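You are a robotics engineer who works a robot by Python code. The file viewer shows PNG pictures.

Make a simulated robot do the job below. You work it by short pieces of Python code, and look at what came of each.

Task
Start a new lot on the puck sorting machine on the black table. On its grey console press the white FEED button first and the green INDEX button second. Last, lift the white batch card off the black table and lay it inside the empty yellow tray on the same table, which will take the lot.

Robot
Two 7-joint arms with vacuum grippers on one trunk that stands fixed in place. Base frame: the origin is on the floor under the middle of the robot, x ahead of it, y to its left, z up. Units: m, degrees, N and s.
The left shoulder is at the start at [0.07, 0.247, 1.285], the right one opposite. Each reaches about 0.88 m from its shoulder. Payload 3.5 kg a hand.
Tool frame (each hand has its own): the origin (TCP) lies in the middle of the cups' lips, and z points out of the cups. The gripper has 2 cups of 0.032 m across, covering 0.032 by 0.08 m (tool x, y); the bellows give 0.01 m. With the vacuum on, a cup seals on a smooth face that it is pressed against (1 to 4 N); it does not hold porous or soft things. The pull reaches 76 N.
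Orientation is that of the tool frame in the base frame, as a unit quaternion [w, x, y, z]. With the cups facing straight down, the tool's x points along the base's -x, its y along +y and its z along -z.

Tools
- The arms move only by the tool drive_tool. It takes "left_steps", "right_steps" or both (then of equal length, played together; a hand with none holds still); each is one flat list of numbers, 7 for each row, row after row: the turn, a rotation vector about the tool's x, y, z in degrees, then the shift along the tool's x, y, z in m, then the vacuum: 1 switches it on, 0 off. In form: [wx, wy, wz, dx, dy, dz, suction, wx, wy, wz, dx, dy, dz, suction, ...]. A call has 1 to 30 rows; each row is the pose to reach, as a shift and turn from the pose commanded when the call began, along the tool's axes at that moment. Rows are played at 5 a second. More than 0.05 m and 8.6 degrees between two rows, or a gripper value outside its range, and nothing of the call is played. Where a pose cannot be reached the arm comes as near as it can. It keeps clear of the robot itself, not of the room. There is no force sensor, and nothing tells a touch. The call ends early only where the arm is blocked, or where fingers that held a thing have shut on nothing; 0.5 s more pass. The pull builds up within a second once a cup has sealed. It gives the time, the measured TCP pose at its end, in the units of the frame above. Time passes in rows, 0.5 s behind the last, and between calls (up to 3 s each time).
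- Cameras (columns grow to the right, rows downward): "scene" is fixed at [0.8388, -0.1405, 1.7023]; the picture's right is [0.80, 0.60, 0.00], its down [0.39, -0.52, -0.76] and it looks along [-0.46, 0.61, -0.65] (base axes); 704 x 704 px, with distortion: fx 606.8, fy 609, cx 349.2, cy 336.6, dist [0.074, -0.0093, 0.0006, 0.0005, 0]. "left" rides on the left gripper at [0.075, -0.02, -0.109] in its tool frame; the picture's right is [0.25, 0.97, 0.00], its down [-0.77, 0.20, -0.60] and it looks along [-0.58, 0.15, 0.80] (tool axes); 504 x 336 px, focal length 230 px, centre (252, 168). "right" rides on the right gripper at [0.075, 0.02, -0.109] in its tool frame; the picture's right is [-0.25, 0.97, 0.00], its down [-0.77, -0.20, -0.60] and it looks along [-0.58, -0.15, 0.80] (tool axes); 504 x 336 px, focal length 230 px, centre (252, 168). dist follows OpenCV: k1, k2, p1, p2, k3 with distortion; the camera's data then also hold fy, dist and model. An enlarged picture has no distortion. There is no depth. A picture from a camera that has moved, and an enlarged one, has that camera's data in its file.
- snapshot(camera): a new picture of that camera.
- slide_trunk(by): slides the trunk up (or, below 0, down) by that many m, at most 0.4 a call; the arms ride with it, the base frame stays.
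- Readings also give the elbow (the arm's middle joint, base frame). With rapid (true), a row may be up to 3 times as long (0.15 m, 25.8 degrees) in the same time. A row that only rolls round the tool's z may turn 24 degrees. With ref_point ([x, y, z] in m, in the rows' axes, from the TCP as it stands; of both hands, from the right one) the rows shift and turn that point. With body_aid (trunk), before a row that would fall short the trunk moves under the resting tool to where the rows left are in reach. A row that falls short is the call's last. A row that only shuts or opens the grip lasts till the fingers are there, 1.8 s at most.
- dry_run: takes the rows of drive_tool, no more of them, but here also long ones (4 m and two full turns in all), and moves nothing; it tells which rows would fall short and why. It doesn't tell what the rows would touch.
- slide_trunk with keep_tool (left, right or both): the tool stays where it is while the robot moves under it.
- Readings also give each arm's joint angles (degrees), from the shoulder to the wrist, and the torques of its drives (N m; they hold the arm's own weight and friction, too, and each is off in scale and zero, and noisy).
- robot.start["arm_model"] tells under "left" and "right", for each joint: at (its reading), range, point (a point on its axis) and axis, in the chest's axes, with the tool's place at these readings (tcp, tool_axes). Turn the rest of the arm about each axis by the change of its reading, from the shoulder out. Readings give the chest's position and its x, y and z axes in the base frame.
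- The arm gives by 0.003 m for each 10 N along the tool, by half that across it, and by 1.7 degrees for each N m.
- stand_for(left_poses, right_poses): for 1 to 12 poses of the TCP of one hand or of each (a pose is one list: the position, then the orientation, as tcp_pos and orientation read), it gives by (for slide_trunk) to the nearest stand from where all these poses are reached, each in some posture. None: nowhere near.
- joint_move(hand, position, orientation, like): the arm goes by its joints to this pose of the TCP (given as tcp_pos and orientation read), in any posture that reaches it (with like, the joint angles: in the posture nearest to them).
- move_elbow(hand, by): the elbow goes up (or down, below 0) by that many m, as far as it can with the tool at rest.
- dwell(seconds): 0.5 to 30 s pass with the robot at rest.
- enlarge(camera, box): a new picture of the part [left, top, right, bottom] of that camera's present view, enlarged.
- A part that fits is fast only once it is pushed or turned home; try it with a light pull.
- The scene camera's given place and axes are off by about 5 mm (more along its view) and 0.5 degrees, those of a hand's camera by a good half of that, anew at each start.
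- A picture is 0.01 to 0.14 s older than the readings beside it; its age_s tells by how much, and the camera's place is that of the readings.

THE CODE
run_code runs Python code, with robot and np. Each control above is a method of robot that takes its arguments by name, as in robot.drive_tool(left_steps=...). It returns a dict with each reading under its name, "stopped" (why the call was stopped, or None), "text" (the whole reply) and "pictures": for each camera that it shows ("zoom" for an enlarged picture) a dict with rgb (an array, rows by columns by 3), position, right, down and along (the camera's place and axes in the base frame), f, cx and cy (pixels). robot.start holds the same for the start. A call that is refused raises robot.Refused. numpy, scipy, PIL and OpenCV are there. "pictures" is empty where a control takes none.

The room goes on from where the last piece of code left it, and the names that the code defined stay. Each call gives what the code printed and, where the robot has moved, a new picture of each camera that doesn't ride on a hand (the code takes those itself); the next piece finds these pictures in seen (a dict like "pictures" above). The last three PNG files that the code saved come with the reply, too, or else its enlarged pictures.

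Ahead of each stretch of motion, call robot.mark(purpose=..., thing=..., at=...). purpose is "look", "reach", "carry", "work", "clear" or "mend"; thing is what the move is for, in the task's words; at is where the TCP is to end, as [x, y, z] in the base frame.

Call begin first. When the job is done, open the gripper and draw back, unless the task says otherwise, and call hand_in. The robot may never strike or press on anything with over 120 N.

Request:
begin()

```text
The code runs in /workdir/runs/start0.
time_s: 0.0
left_tcp_pos: [0.3867, 0.4695, 1.3392]
left_orientation: [0.0, 0.0, 1.0, 0.0]
left_joint angles: [161.4, -6.8, -58.7, 105.6, -45.9, -62.6, -14.3]
left_joint torques: [10.84, -3.47, -3.68, -6.79, 0.05, -0.13, -0.17]
left_elbow: [0.1997, 0.229, 1.6197]
right_tcp_pos: [0.3874, 0.0242, 1.2906]
right_orientation: [0.0, -0.001, 1.0, 0.0]
right_joint angles: [154.3, 1.5, 63.3, 105.1, 44.7, -55.5, 21.5]
right_joint torques: [13.4, 4.51, 2.44, -7.17, -0.1, -0.1, 0.19]
right_elbow: [0.2397, -0.2264, 1.6025]
trunk travel left (down, up): [-0.781, 0.059]
chest position: [0.0, 0.0007, 1.2859]
chest axes: [[1.0, 0.0004, -0.0001], [-0.0004, 1.0, -0.0002], [0.0001, 0.0002, 1.0]]
at 0 s; pictures: scene
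```

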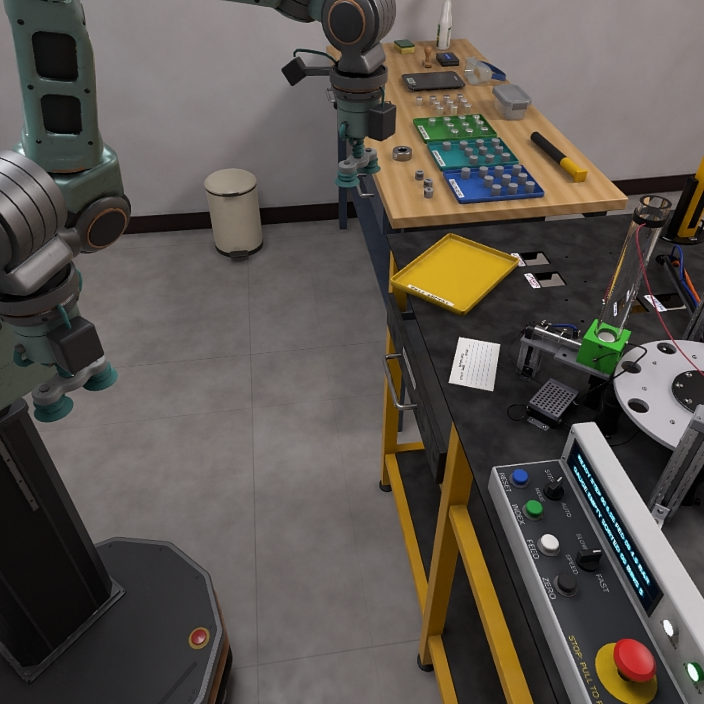

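```python
from PIL import Image
print(robot.start.keys())
for k,v in robot.start.items():
    if k not in ('pictures','text'): print(k,v)
p=robot.start['pictures']['scene']
print({k:v for k,v in p.items() if k!='rgb'})
z1=robot.enlarge(camera='scene',box=[470,410,704,644])
z2=robot.enlarge(camera='scene',box=[370,210,570,410])
print(z1['text'])
print({k:v for k,v in z1['pictures']['zoom'].items() if k!='rgb'})
```

```text
dict_keys(['stopped', 'text', 'time_s', 'left_tcp_pos', 'left_orientation', 'left_joint angles', 'left_joint torques', 'left_elbow', 'right_tcp_pos', 'right_orientation', 'right_joint angles', 'right_joint torques', 'right_elbow', 'trunk travel left (down, up)', 'chest position', 'chest axes', 'pictures', 'arm_model'])
stopped None
time_s 0.0
left_tcp_pos [0.3867, 0.4695, 1.3392]
left_orientation [0.0, 0.0, 1.0, 0.0]
left_joint angles [161.4, -6.8, -58.7, 105.6, -45.9, -62.6, -14.3]
left_joint torques [10.84, -3.47, -3.68, -6.79, 0.05, -0.13, -0.17]
left_elbow [0.1997, 0.229, 1.6197]
right_tcp_pos [0.3874, 0.0242, 1.2906]
right_orientation [0.0, -0.001, 1.0, 0.0]
right_joint angles [154.3, 1.5, 63.3, 105.1, 44.7, -55.5, 21.5]
right_joint torques [13.4, 4.51, 2.44, -7.17, -0.1, -0.1, 0.19]
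right_elbow [0.2397, -0.2264, 1.6025]
trunk travel left (down, up) [-0.781, 0.059]
chest position [0.0, 0.0007, 1.2859]
chest axes [[1.0, 0.0004, -0.0001], [-0.0004, 1.0, -0.0002], [0.0001, 0.0002, 1.0]]
arm_model {'left': {'at': [161.43, -6.84, -58.67, 105.65, -45.92, -62.58, -14.31], 'range': [[-66.0, 170.0], [-23.0, 147.0], [-147.0, 147.0], [2.0, 144.0], [-84.0, 84.0], [-115.0, 115.0], [-172.0, 172.0]], 'point': [[0.0698, 0.174, 0.0001], [0.0698, 0.2465, 0.0001], [0.1037, 0.2337, 0.101], [0.1991, 0.2303, 0.3342], [0.3207, 0.4512, 0.2798], [0.3875, 0.4682, 0.244], [0.3875, 0.4682, 0.189]], 'axis': [[0.0, -1.0, -0.0002], [-0.9479, 0.0, 0.3184], [-0.3162, 0.1193, -0.9412], [-0.79, 0.5162, 0.3308], [0.4461, 0.1139, 0.8877], [0.2475, -0.9689, -0.0001], [0.0, -0.0001, 1.0]], 'slides': [False, False, False, False, False, False, False], 'tcp': [0.3875, 0.4683, 0.054], 'tool_axes': [[-1.0, -0.0004, 0.0], [-0.0004, 1.0, 0.0001], [0.0, 0.0001, -1.0]]}, 'right': {'at': [154.29, 1.51, 63.33, 105.14, 44.69, -55.49, 21.48], 'range': [[-66.0, 170.0], [-23.0, 147.0], [-147.0, 147.0], [2.0, 144.0], [-84.0, 84.0], [-115.0, 115.0], [-172.0, 172.0]], 'point': [[0.0698, -0.1744, 0.0001], [0.0698, -0.2469, 0.0], [0.1163, -0.2497, 0.0966], [0.2376, -0.2286, 0.3164], [0.3275, 0.0004, 0.239], [0.3871, 0.0239, 0.1949], [0.3871, 0.0239, 0.1399]], 'axis': [[0.0, -1.0, -0.0002], [0.901, 0.0001, -0.4338], [0.4336, -0.0265, 0.9007], [-0.8, 0.4487, 0.3984], [-0.5269, -0.2077, -0.8242], [0.3669, -0.9303, -0.0001], [0.0002, 0.0001, -1.0]], 'slides': [False, False, False, False, False, False, False], 'tcp': [0.3871, 0.0239, 0.0049], 'tool_axes': [[-1.0, -0.0007, -0.0002], [-0.0007, 1.0, 0.0001], [0.0002, 0.0001, -1.0]]}}
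{'position': array([ 0.8388, -0.1405,  1.7023]), 'right': array([0.8008, 0.5989, 0.    ]), 'down': array([ 0.3884, -0.5195, -0.7611]), 'along': array([-0.4558,  0.6095, -0.6486]), 'f': 606.8, 'cx': 349.2, 'cy': 336.6, 'fy': 609.0, 'dist': array([ 0.074 , -0.0093,  0.0006,  0.0005,  0.    ]), 'model': 'radial', 'age_s': 0.066}
3.08 times; it has an f, cx and cy of its own
{'position': array([ 0.8388, -0.1405,  1.7023]), 'right': array([0.8008, 0.5989, 0.    ]), 'down': array([ 0.3884, -0.5195, -0.7611]), 'along': array([-0.4558,  0.6095, -0.6486]), 'f': 1868.6, 'cx': -363.1, 'cy': -219.6, 'age_s': 0.066}
at 0 s; pictures: 002_zoom.png, 003_zoom.png
```

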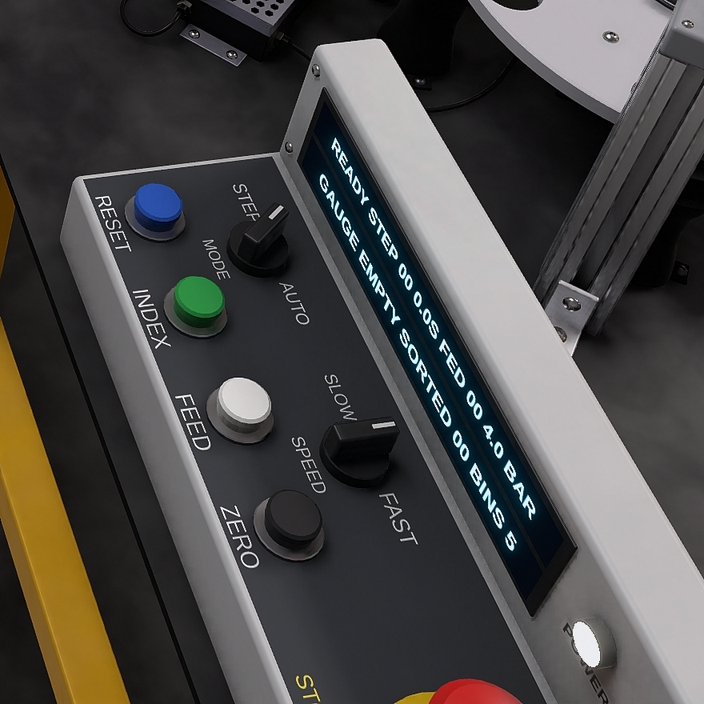

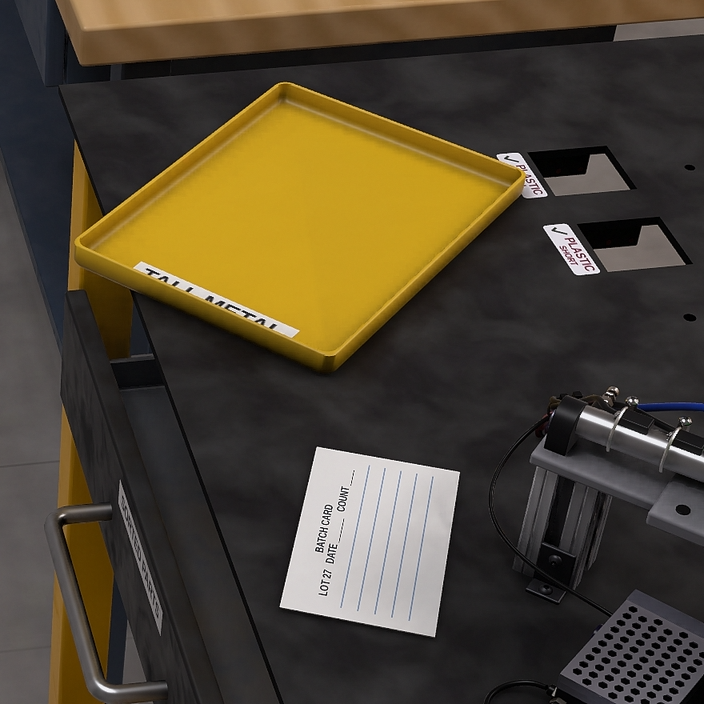

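```python
L0=robot.snapshot(camera='left')['pictures']['left']
R0=robot.snapshot(camera='right')['pictures']['right']
for n,p in (('L0',L0),('R0',R0)):
    print({k:v for k,v in p.items() if k!='rgb'})
    Image.fromarray(p['rgb']).resize((1008,672),Image.LANCZOS).save(n+'.png')
```

```text
{'position': array([0.3133, 0.4501, 1.4482]), 'right': array([-2.540e-01,  9.672e-01, -6.000e-04]), 'down': array([0.7708, 0.2028, 0.604 ]), 'along': array([ 0.5843,  0.1529, -0.797 ]), 'f': 230.5, 'cx': 252.0, 'cy': 168.0, 'age_s': 0.051}
{'position': array([0.3118, 0.0429, 1.3975]), 'right': array([2.523e-01, 9.677e-01, 7.000e-04]), 'down': array([ 0.7706, -0.2014,  0.6046]), 'along': array([ 0.5852, -0.152 , -0.7965]), 'f': 230.5, 'cx': 252.0, 'cy': 168.0, 'age_s': 0.052}
at 0 s; pictures: L0.png, R0.png
```

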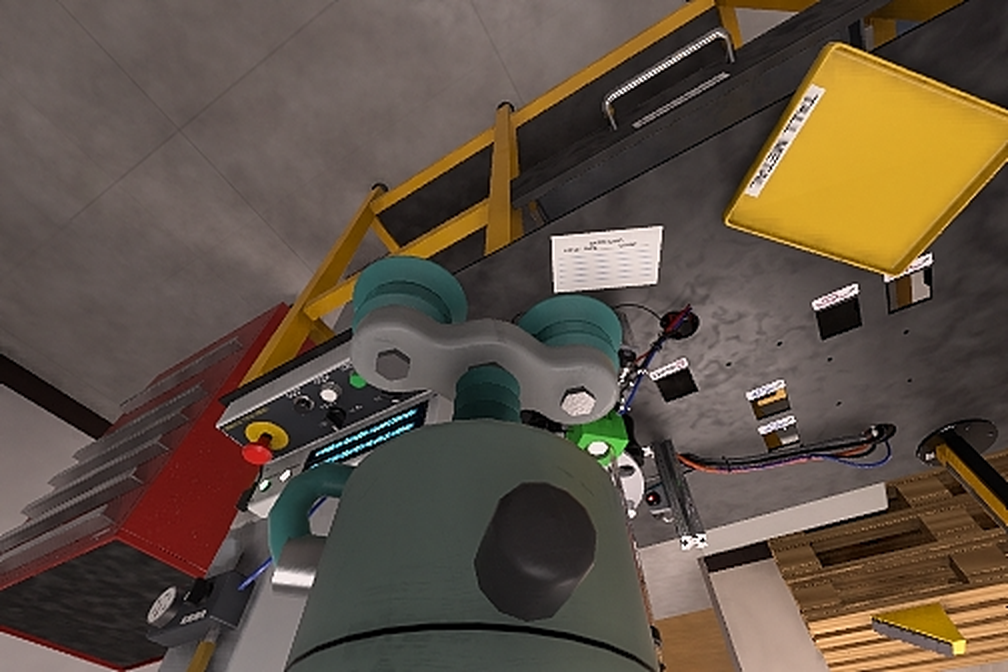

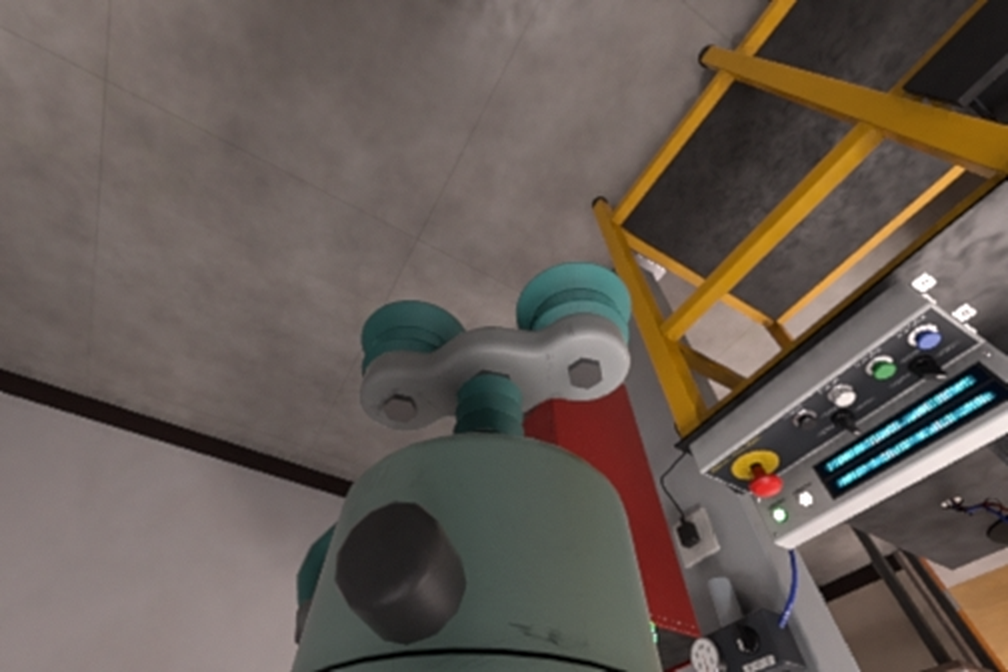

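```python
def zoom(cam,box):
    return robot.enlarge(camera=cam,box=box)['pictures']['zoom']
ZR=zoom('right',[390,140,490,240])
ZL=zoom('left',[110,160,210,260])
ZS=zoom('scene',[490,460,630,600])
for z in (ZR,ZL,ZS): print(z['rgb'].shape,{k:v for k,v in z.items() if k!='rgb'})
```

```text
(336, 504, 3) {'position': array([0.3118, 0.0429, 1.3975]), 'right': array([2.523e-01, 9.677e-01, 7.000e-04]), 'down': array([ 0.7706, -0.2014,  0.6046]), 'along': array([ 0.5852, -0.152 , -0.7965]), 'f': 774.4, 'cx': -342.7, 'cy': 94.1, 'age_s': 0.052}
(336, 504, 3) {'position': array([0.3133, 0.4501, 1.4482]), 'right': array([-2.540e-01,  9.672e-01, -6.000e-04]), 'down': array([0.7708, 0.2028, 0.604 ]), 'along': array([ 0.5843,  0.1529, -0.797 ]), 'f': 774.4, 'cx': 561.1, 'cy': 26.9, 'age_s': 0.051}
(704, 704, 3) {'position': array([ 0.8388, -0.1405,  1.7023]), 'right': array([0.8008, 0.5989, 0.    ]), 'down': array([ 0.3884, -0.5195, -0.7611]), 'along': array([-0.4558,  0.6095, -0.6486]), 'f': 3109.3, 'cx': -708.7, 'cy': -617.9, 'age_s': 0.066}
at 0 s; pictures: 006_zoom.png, 007_zoom.png, 008_zoom.png
```

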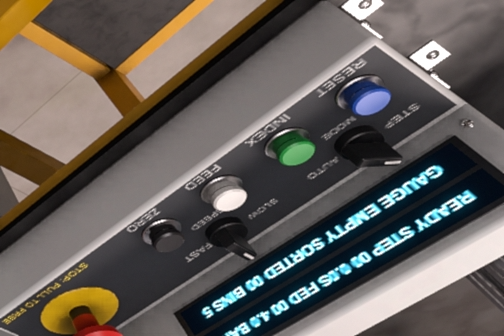

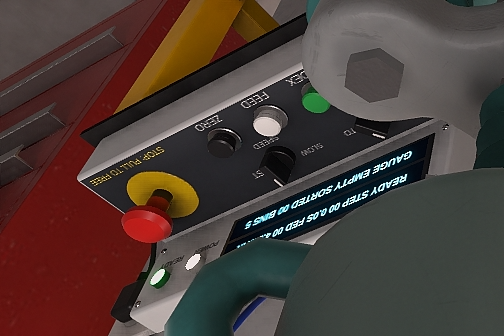

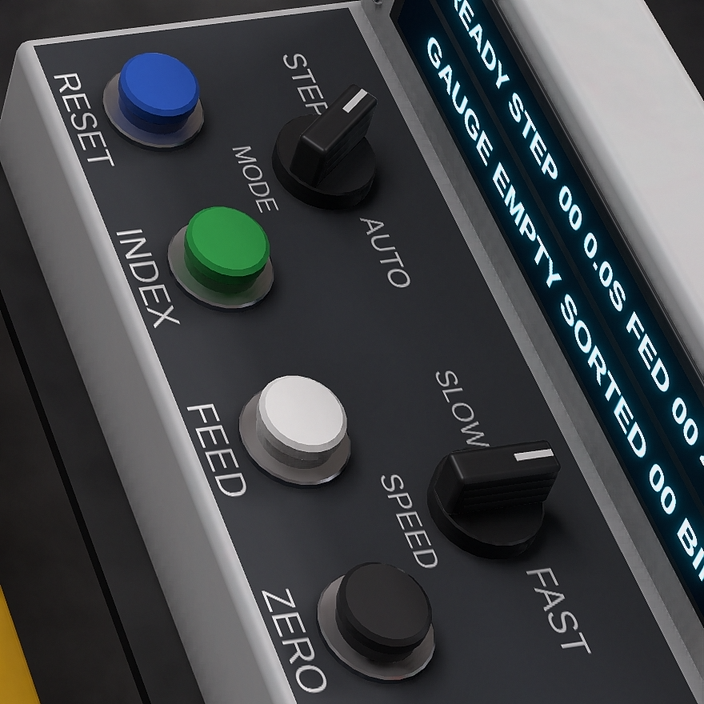

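```python
import cv2
def ray(p,uv):
    u,v=uv
    if 'dist' in p and p.get('dist') is not None:
        K=np.array([[p['f'],0,p['cx']],[0,p.get('fy',p['f']),p['cy']],[0,0,1.]])
        x,y=cv2.undistortPoints(np.array([[[u,v]]],float),K,np.array(p['dist']))[0,0]
    else:
        x=(u-p['cx'])/p['f'];y=(v-p['cy'])/p.get('fy',p['f'])
    d=x*np.array(p['right'])+y*np.array(p['down'])+np.array(p['along'])
    return np.array(p['position'],float),d/np.linalg.norm(d)
def proj(p,X):
    d=np.array(X)-p['position']
    x=d@p['right']/(d@p['along']);y=d@p['down']/(d@p['along'])
    if 'dist' in p and p.get('dist') is not None:
        k1,k2,p1,p2,k3=p['dist'];r2=x*x+y*y;s=1+k1*r2+k2*r2*r2+k3*r2**3
        x,y=x*s+2*p1*x*y+p2*(r2+2*x*x),y*s+p1*(r2+2*y*y)+2*p2*x*y
    return np.array([x*p['f']+p['cx'],y*p.get('fy',p['f'])+p['cy']]).T
def tri(obs):
    A=np.zeros((3,3));b=np.zeros(3);rs=[ray(p,uv) for p,uv in obs]
    for o,d in rs:
        M=np.eye(3)-np.outer(d,d);A+=M;b+=M@o
    X=np.linalg.solve(A,b)
    return X,[round(1000*np.linalg.norm(np.cross(X-o,d)),1) for o,d in rs]
def onz(p,uv,z):
    o,d=ray(p,uv);return o+d*(z-o[2])/d[2]
np.set_printoptions(precision=4,suppress=True)
pts={'feed':[(ZS,(303,413)),(ZR,(229,197)),(ZL,(267,125))],
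'index':[(ZS,(227,240)),(ZR,(295,152)),(ZL,(316,102))],
'zero':[(ZS,(384,604)),(ZR,(168,240)),(ZL,(220,147))],
'reset':[(ZS,(159,83)),(ZR,(370,101))],
'speedmark':[(ZS,(533,456)),(ZR,(246,255)),(ZL,(279,180))],
'modemark':[(ZS,(355,100)),(ZR,(392,162)),(ZL,(378,135))]}
for k,o in pts.items():
    print(k,*tri(o),tri(o[:2]))
ZLc=zoom('left',[255,95,355,162])
ZLt=zoom('left',[350,10,504,150])
ZSc=zoom('scene',[415,305,535,425])
```

```text
feed [0.7869 0.3371 1.0114] [np.float64(6.0), np.float64(4.2), np.float64(1.9)] (array([0.7881, 0.339 , 1.0102]), [np.float64(5.0), np.float64(5.0)])
index [0.7519 0.3722 1.0118] [np.float64(5.8), np.float64(4.4), np.float64(1.6)] (array([0.7528, 0.3736, 1.0111]), [np.float64(5.0), np.float64(5.0)])
zero [0.8218 0.3013 1.0118] [np.float64(5.9), np.float64(4.1), np.float64(2.1)] (array([0.823 , 0.3026, 1.0113]), [np.float64(5.0), np.float64(5.0)])
reset [0.7176 0.4096 1.0109] [np.float64(4.6), np.float64(4.6)] (array([0.7176, 0.4096, 1.0109]), [np.float64(4.6), np.float64(4.6)])
speedmark [0.8368 0.3507 1.0233] [np.float64(5.9), np.float64(4.4), np.float64(2.3)] (array([0.8376, 0.3511, 1.0242]), [np.float64(5.1), np.float64(5.1)])
modemark [0.7624 0.4235 1.0246] [np.float64(5.4), np.float64(3.4), np.float64(2.2)] (array([0.7636, 0.4256, 1.0237]), [np.float64(4.3), np.float64(4.3)])
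at 0 s; pictures: 009_zoom.png, 010_zoom.png, 011_zoom.png
```

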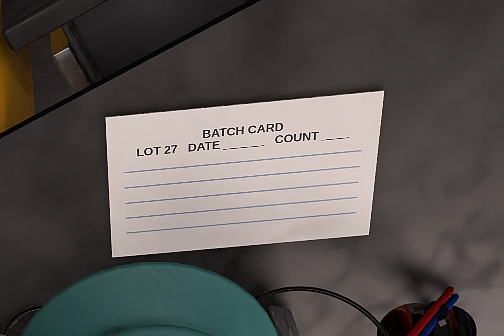

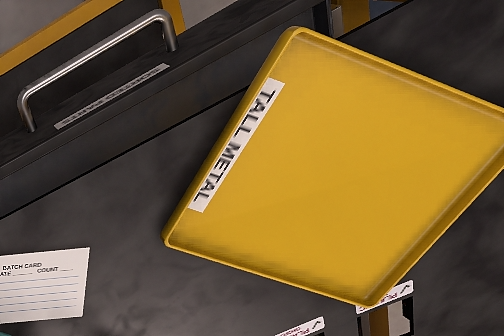

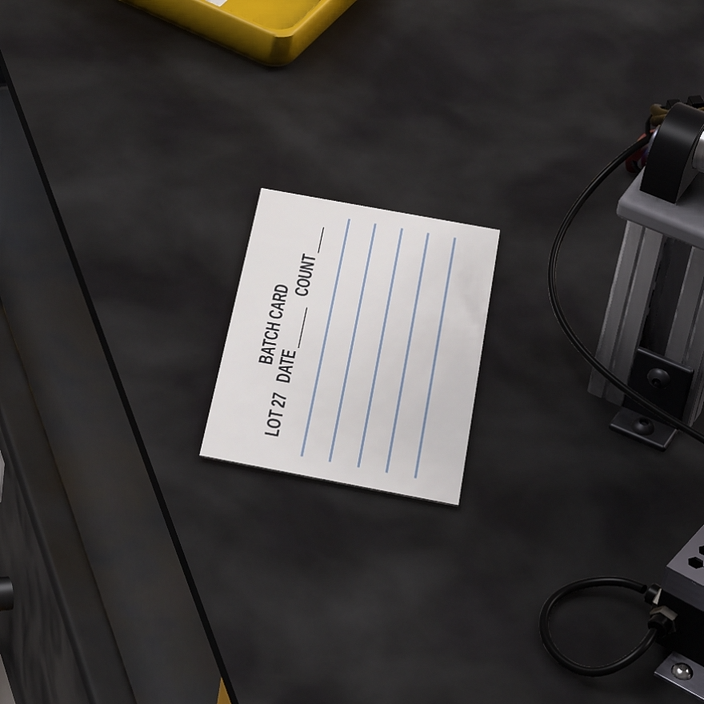

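```python
ZSt=z2['pictures']['zoom']; ZS1=z1['pictures']['zoom']
pts.update({'c1':[(ZSc,(200,456)),(ZLc,(105.5,117))],
'c2':[(ZSc,(261.5,188)),(ZLc,(384,91))],
'c3':[(ZSc,(500,230)),(ZLc,(369,234.5))],
'c4':[(ZSc,(458.5,504.5)),(ZLc,(112.5,257))],
't1':[(ZSt,(77,246)),(ZLt,(296,28))],
't2':[(ZSt,(331,357)),(ZLt,(165,242))],
't3':[(ZSt,(526,172)),(ZLt,(372,307))],
})
P={}
for k,o in pts.items():
    P[k],e=tri(o);print(k,P[k],e)
for a,b in (('c1','c2'),('c2','c3'),('c3','c4'),('c4','c1'),('t1','t2'),('t2','t3')): print(a,b,np.linalg.norm(P[a]-P[b]))
ZSL=zoom('scene',[300,90,420,210])
ZSR=zoom('scene',[0,300,140,440])
ZSm=zoom('scene',[490,190,704,404])
```

```text
feed [0.7869 0.3371 1.0114] [np.float64(6.0), np.float64(4.2), np.float64(1.9)]
index [0.7519 0.3722 1.0118] [np.float64(5.8), np.float64(4.4), np.float64(1.6)]
zero [0.8218 0.3013 1.0118] [np.float64(5.9), np.float64(4.1), np.float64(2.1)]
reset [0.7176 0.4096 1.0109] [np.float64(4.6), np.float64(4.6)]
speedmark [0.8368 0.3507 1.0233] [np.float64(5.9), np.float64(4.4), np.float64(2.3)]
modemark [0.7624 0.4235 1.0246] [np.float64(5.4), np.float64(3.4), np.float64(2.2)]
c1 [0.5245 0.5639 0.9543] [np.float64(3.2), np.float64(3.2)]
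c2 [0.4799 0.6824 0.9544] [np.float64(3.0), np.float64(3.0)]
c3 [0.5507 0.7096 0.9543] [np.float64(2.9), np.float64(2.9)]
c4 [0.5953 0.5909 0.9549] [np.float64(3.1), np.float64(3.1)]
t1 [0.2798 0.7484 0.9636] [np.float64(4.0), np.float64(4.0)]
t2 [0.4538 0.743  0.9647] [np.float64(3.3), np.float64(3.3)]
t3 [0.4618 0.9795 0.9652] [np.float64(2.9), np.float64(2.9)]
c1 c2 0.1266233877943693
c2 c3 0.07582969901708694
c3 c4 0.12677746107208873
c4 c1 0.07571261664926651
t1 t2 0.174116986528366
t2 t3 0.2366032552300152
at 0 s; pictures: 012_zoom.png, 013_zoom.png, 014_zoom.png
```

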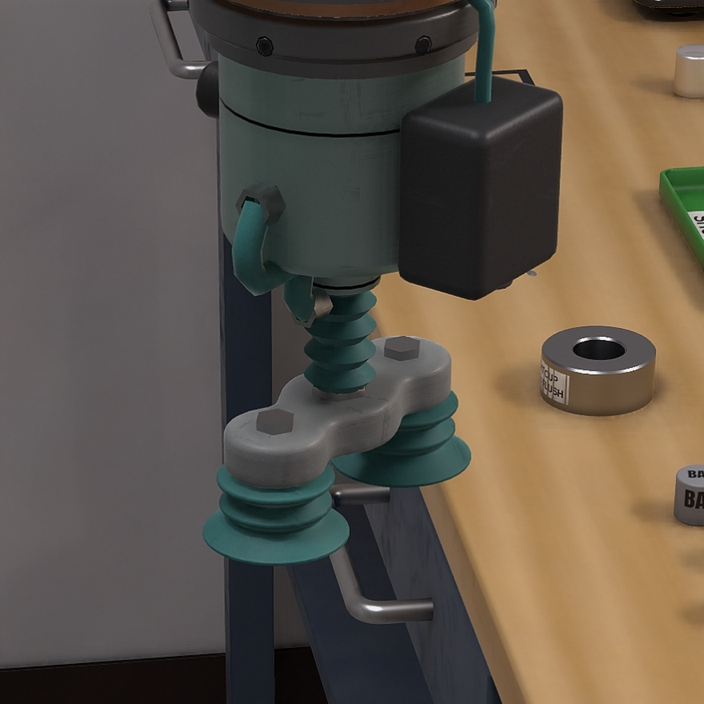

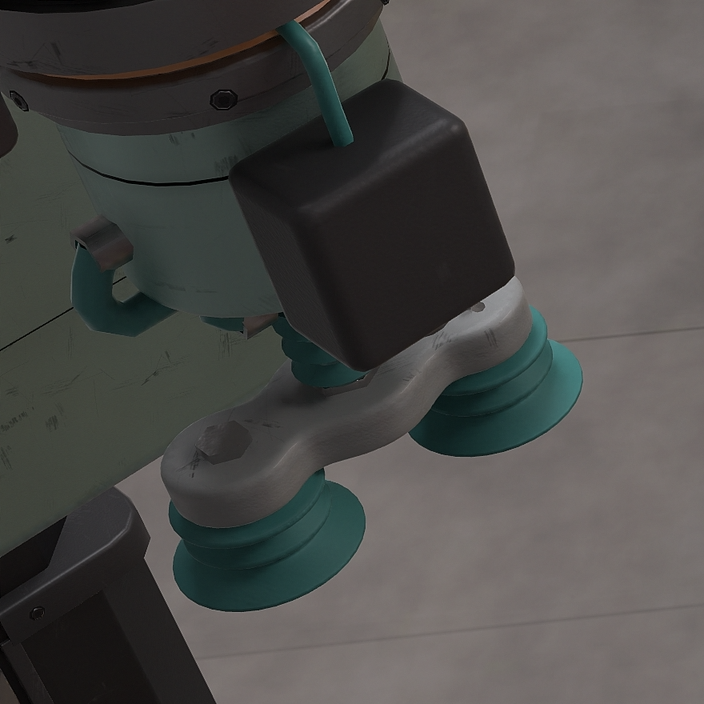

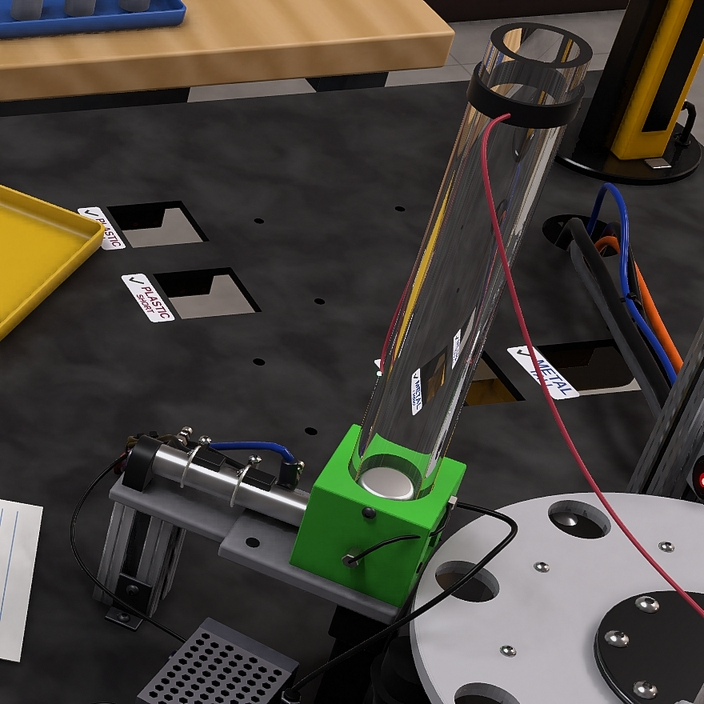

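```python
from scipy.spatial.transform import Rotation as Rot
def q2R(q): return Rot.from_quat([q[1],q[2],q[3],q[0]]).as_matrix()
def R2q(R):
    q=Rot.from_matrix(R).as_quat();return [q[3],q[0],q[1],q[2]]
def lips(pos,R,n=60):
    a=np.linspace(0,2*np.pi,n,endpoint=False)
    return [np.array(pos)+(R@np.stack([0.016*np.cos(a),s*0.024+0.016*np.sin(a),0*a])).T for s in (-1,1)]
def over(p,Xs,name,s=1,col=(255,0,0)):
    im=cv2.resize(p['rgb'],None,fx=s,fy=s,interpolation=cv2.INTER_CUBIC).copy()
    for X in Xs:
        for u in np.atleast_2d(proj(p,X)):
            cv2.circle(im,(int(round((u[0]+.5)*s-.5)),int(round((u[1]+.5)*s-.5))),1,col,-1)
    if name: Image.fromarray(im).save(name)
    return im
S=robot.start
Lp=np.array(S['left_tcp_pos']);LR=q2R(S['left_orientation'])
Rp=np.array(S['right_tcp_pos']);RR=q2R(S['right_orientation'])
a=over(ZSL,lips(Lp,LR),None);b=over(ZSR,lips(Rp,RR),None)
Image.fromarray(np.hstack([a,b])).save('a.png')
ZLg=zoom('left',[165,110,325,217]);ZRg=zoom('right',[165,110,325,217])
a=over(ZLg,lips(Lp,LR),None,2);b=over(ZRg,lips(Rp,RR),None,2)
Image.fromarray(np.vstack([a,b])).save('b.png')
```

```text
at 0 s; pictures: a.png, b.png
```

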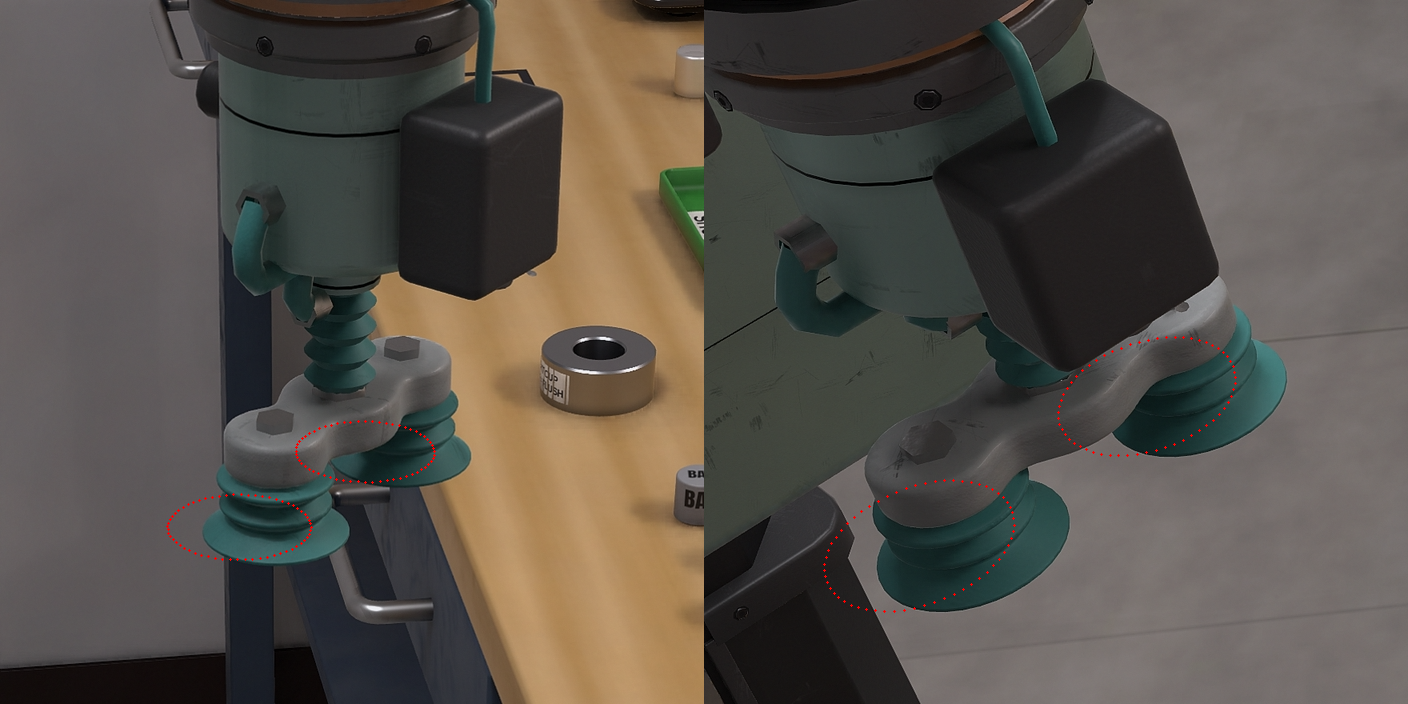

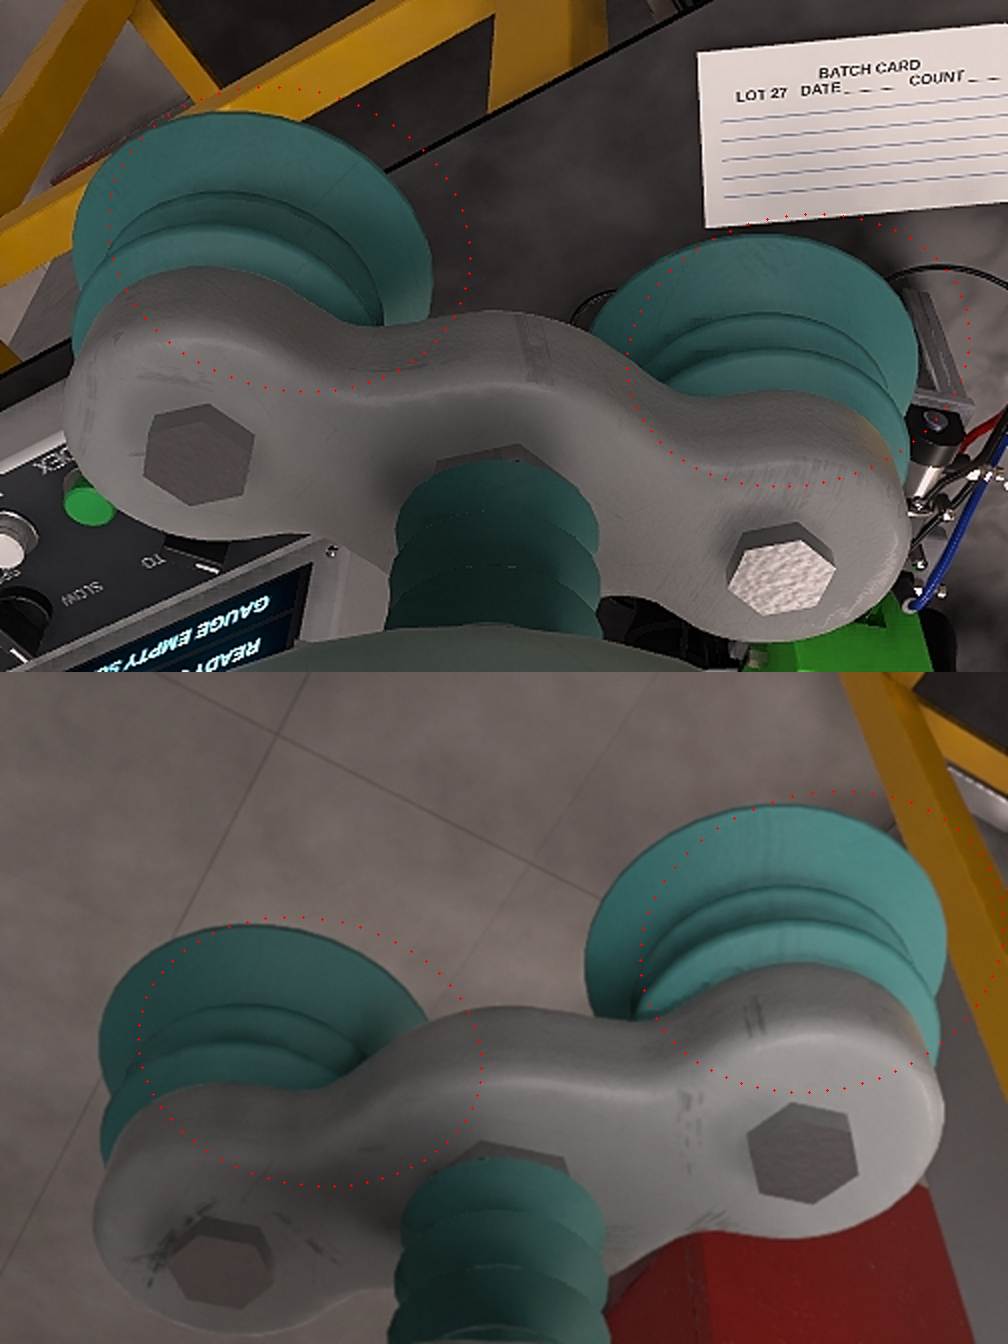

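```python
from scipy.optimize import least_squares
from scipy.ndimage import map_coordinates, gaussian_filter
def corr(p,d):
    C=np.stack([p['right'],p['down'],p['along']],1)
    U,_,Vt=np.linalg.svd(C);C=U@Vt
    C2=C@Rot.from_rotvec(d[:3]).as_matrix()
    q=dict(p);q['position']=np.array(p['position'])+C@d[3:]
    q['right'],q['down'],q['along']=C2.T
    return q
def teal(im):
    f=im.astype(float)
    return (np.minimum(f[...,1],f[...,2])-f[...,0])/(f.sum(-1)+20)
def lip_edges(p,X,shift,rng=14):
    T=gaussian_filter(teal(p['rgb']),1.0)
    uv=proj(p,X)+np.array(shift);c=uv.mean(0);out=[]
    for i in range(len(uv)):
        t=uv[(i+1)%len(uv)]-uv[i-1];n=np.array([t[1],-t[0]]);n/=np.linalg.norm(n)
        if n@(uv[i]-c)<0:n=-n
        s=np.arange(-rng,rng+.01,.25);Q=uv[i]+s[:,None]*n
        v=map_coordinates(T,[Q[:,1],Q[:,0]],order=1,mode='nearest')
        if v[:8].mean()>0.09 and v[-8:].mean()<0.04:
            th=(v[:8].mean()+v[-8:].mean())/2
            j=np.argmax(v<th);out.append(Q[j])
    return np.array(out)
E=[]
for cam,p,pos,R,sh,fr in (('scene',ZSL,Lp,LR,[(37,4),(36,4)],'L0'),('scene',ZSR,Rp,RR,[(53,0),(51,1)],'R0'),('left',ZLg,Lp,LR,[(-18,12),(-24,10)],'L0'),('right',ZRg,Rp,RR,[(-22,4),(-30,6)],'R0')):
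    im=p['rgb'].copy()
    for k,X in enumerate(lips(pos,R)):
        e=lip_edges(p,X,sh[k],7)
        E.append(dict(cam=cam,p=p,fr=fr,k=k,e=e))
        for u in e: cv2.circle(im,(int(round(u[0])),int(round(u[1]))),1,(255,0,0),-1)
    E[-1]['im']=im
Image.fromarray(np.hstack([E[1]['im'],E[3]['im']])).save('a.png')
Image.fromarray(np.hstack([E[5]['im'],E[7]['im']])).save('b.png')
```

```text
at 0 s; pictures: a.png, b.png
```

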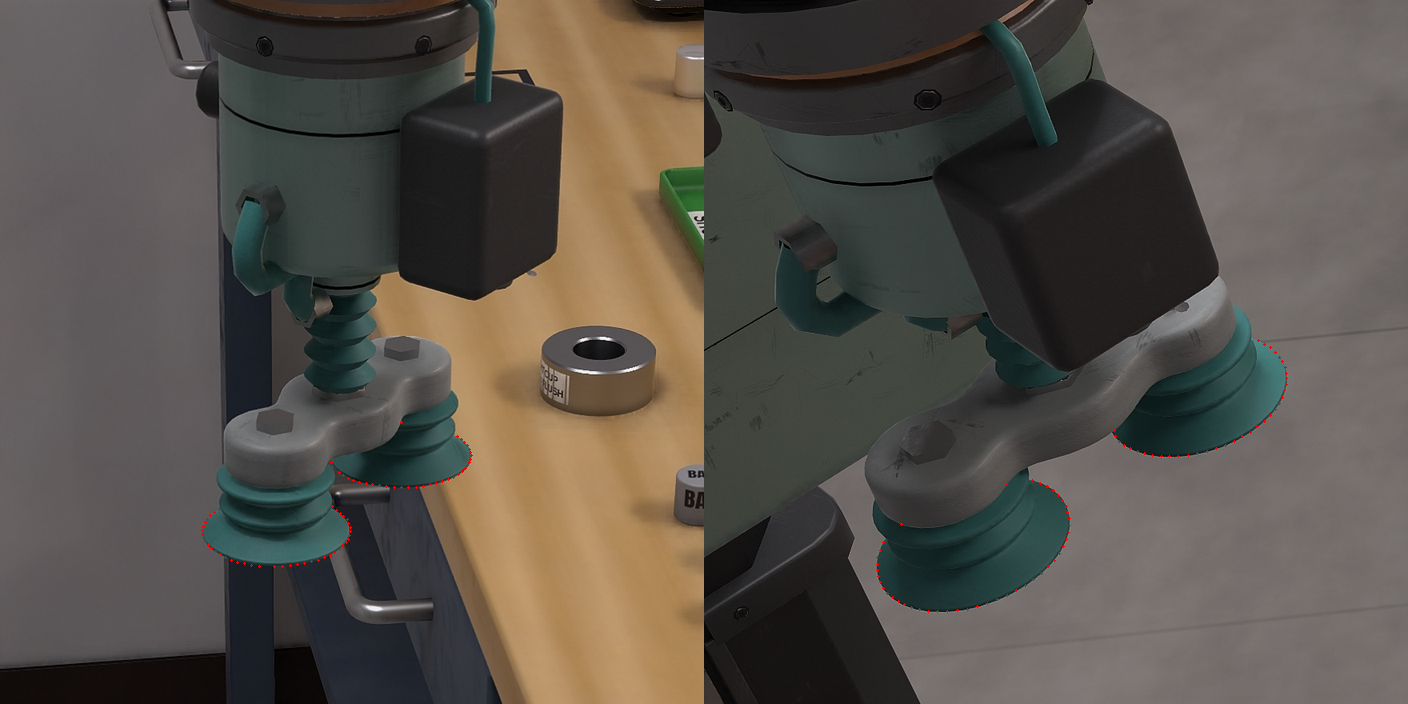

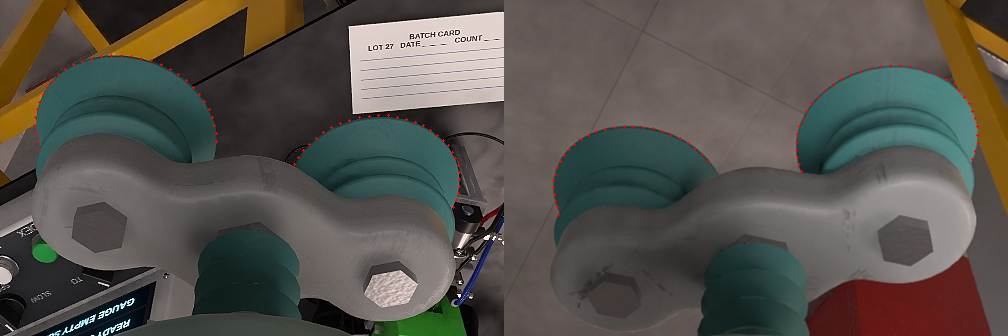

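```python
for z in (ZS,ZS1,ZSt,ZSc,ZSL,ZSR,ZSm): z['cam']='scene';z['fr']=None
for z in (ZL,ZLc,ZLt,ZLg,L0): z['cam']='left';z['fr']='L0'
for z in (ZR,ZRg,R0): z['cam']='right';z['fr']='R0'
S0=dict(S['pictures']['scene']);S0['cam']='scene';S0['fr']=None
FR={'L0':(Lp,LR),'R0':(Rp,RR)}
pts.update({'pfl':[(ZS,(33,45)),(ZR,(377,46))],'screw':[(ZS1,(290,147)),(ZR,(467,123)),(ZL,(446,128))],
'lampw':[(ZS1,(586,643)),(ZL,(193,262))]})
def BA(verbose=True):
    names=list(pts);frs=list(FR);cams=['scene','left','right']
    x0=np.concatenate([np.zeros(18),np.zeros(12*len(frs))]+[tri(pts[n])[0] for n in names])
    def unpack(x):
        D={c:x[6*i:6*i+6] for i,c in enumerate(cams)}
        F={f:x[18+12*i:30+12*i] for i,f in enumerate(frs)}
        o=18+12*len(frs)
        return D,F,{n:x[o+3*i:o+3*i+3] for i,n in enumerate(names)}
    def res(x):
        D,F,X=unpack(x);r=[];cache={}
        def cp(p):
            if id(p) not in cache:
                d=D[p['cam']].copy()
                if p['fr']: d=d+F[p['fr']][:6]
                cache[id(p)]=corr(p,d)
            return cache[id(p)]
        r+=list(D['scene']/np.array([.0087]*3+[.005,.005,.008]))
        for c in ('left','right'): r+=list(D[c]/np.array([.005]*3+[.003,.003,.004]))
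        for f in frs: r+=list(F[f]/np.array([.001]*3+[.0005]*3+[.001]*3+[.0005]*3))
        for n in names:
            for p,uv in pts[n]:
                r+=list((proj(cp(p),X[n])-uv)/(max(1.0,p['f']/1500)))
        for e in E:
            pos,R=FR[e['fr']];f=F[e['fr']]
            pos=pos+f[9:];R=Rot.from_rotvec(f[6:9]).as_matrix()@R
            q=cp(e['p']);uv=e['e']
            d=((uv[:,0]-q['cx'])/q['f'])[:,None]*q['right']+((uv[:,1]-q['cy'])/q['f'])[:,None]*q['down']+q['along']
            o=R.T@(q['position']-pos);d=d@R
            Y=o+d*((-0.0003-o[2])/d[:,2])[:,None]
            rr=(np.hypot(Y[:,0],Y[:,1]-(2*e['k']-1)*.024)-.016)/.0004
            r+=list(np.sign(rr)*np.sqrt(np.log1p(rr**2)))
        for a in ('c2','c3','c4'): r.append((X[a][2]-X['c1'][2])/.0003)
        for a in ('index','zero','reset'): r.append((X[a][2]-X['feed'][2])/.0003)
        return np.array(r)
    s=least_squares(res,x0,x_scale=1e-3)
    D,F,X=unpack(s.x);sd=np.sqrt(np.diag(np.linalg.inv(s.jac.T@s.jac)));Ds,_,Xs=unpack(sd)
    if verbose:
        print('cost',s.cost,len(s.fun))
        for c in cams: print(c,np.degrees(D[c][:3]),D[c][3:]*1000)
        for n in names: print(n,X[n],Xs[n]*1000,[np.round(proj(corr(p,D[p['cam']]+(F[p['fr']][:6] if p['fr'] else 0)),X[n])-uv,1) for p,uv in pts[n]])
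    return D,F,X
D,F,P=BA()
for a,b in (('c1','c2'),('c2','c3'),('c3','c4'),('c4','c1'),('t1','t2'),('t2','t3'),('reset','index'),('index','feed'),('feed','zero')): print(a,b,np.linalg.norm(P[a]-P[b]))
```

```text
cost 80.84377608778419 410
scene [-0.0246 -0.0323  0.0756] [-8.5592 -1.0239 -0.6163]
left [ 0.0743 -0.1624 -0.0383] [ 3.3685 -1.3304 -2.9584]
right [ 0.0997 -0.003  -0.1626] [ 5.0559  0.0395 -3.0534]
feed [0.7804 0.3369 1.0141] [1.2482 1.3106 1.6244] [array([-1.3, -0.2]), array([0., 1.]), array([0.4, 0.3])]
index [0.7453 0.3719 1.0141] [1.2006 1.3436 1.6185] [array([0. , 1.6]), array([ 0.8, -0.2]), array([-0.2, -0.3])]
zero [0.8155 0.3014 1.0141] [1.3019 1.2882 1.6565] [array([-0.7, -0.3]), array([-0.5,  0.2]), array([0.5, 0.6])]
reset [0.7102 0.4072 1.0142] [1.1757 1.469  1.6299] [array([0.2, 1.4]), array([ 0.3, -0.5])]
speedmark [0.8301 0.3508 1.0255] [1.3022 1.4155 1.7994] [array([-0.5,  1.1]), array([ 0.6, -1. ]), array([-0.4,  1.2])]
modemark [0.7558 0.4231 1.027 ] [1.2064 1.4327 1.6104] [array([-0.6, -0.1]), array([-0.3, -0. ]), array([0.4, 0.5])]
c1 [0.5184 0.5622 0.9551] [1.2405 1.5252 1.634 ] [array([ 0.4, -1.7]), array([-0.3, -0. ])]
c2 [0.4739 0.6805 0.9551] [1.2686 1.9128 1.6575] [array([ 1.3, -0.1]), array([-0.1, -0.4])]
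c3 [0.5446 0.7075 0.9551] [1.3553 2.0799 1.6562] [array([ 1., -0.]), array([-0.1, -0.3])]
c4 [0.5892 0.5893 0.9551] [1.3424 1.6869 1.6376] [array([ 0.9, -0.3]), array([-0.1, -0.3])]
t1 [0.2741 0.7461 0.9647] [1.598  2.9561 3.0141] [array([-0.9,  0.4]), array([0.3, 0.5])]
t2 [0.4478 0.7403 0.9662] [1.3801 2.5383 2.3012] [array([-0.1,  0.1]), array([0. , 0.1])]
t3 [0.4561 0.9733 0.9686] [1.6013 4.3736 2.9062] [array([-0.4,  0.5]), array([0.2, 0.4])]
pfl [0.6745 0.4076 1.0043] [1.1822 1.5265 1.7139] [array([ 1.2, -2.7]), array([-1.1, -0.2])]
screw [0.7457 0.4721 1.0148] [1.2398 1.5571 1.641 ] [array([ 0.4, -0.1]), array([0.2, 0.6]), array([-0.2, -1.1])]
lampw [0.9162 0.2918 1.053 ] [1.4061 1.5265 2.0829] [array([ 0.3, -0.2]), array([-0.3, -0.5])]
c1 c2 0.1263743821355692
c2 c3 0.0756146152578762
c3 c4 0.1263201664378297
c4 c1 0.07579775106560088
t1 t2 0.17386817842990662
t2 t3 0.23312130974783787
reset index 0.04984844986038671
index feed 0.049507635850060454
feed zero 0.049989682799846884
at 0 s; pictures: none, as the robot has not moved
```

```python
def C(p): return corr(p,D[p['cam']]+(F[p['fr']][:6] if p.get('fr') in F else 0))
def zoom(cam,box,fr=None):
    z=robot.enlarge(camera=cam,box=[int(round(b)) for b in box])['pictures']['zoom'];z['cam']=cam;z['fr']=fr;return z
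ZRa=zoom('right',[412,145,496,201],'R0')
ZRb=zoom('right',[370,175,454,231],'R0')
ZLa=zoom('left',[125,172,209,228],'L0')
for n,z in (('a',ZRa),('b',ZRb),('c',ZLa)): over(z,[],n+'.png',2)
```

```text
at 0 s; pictures: a.png, b.png, c.png
```

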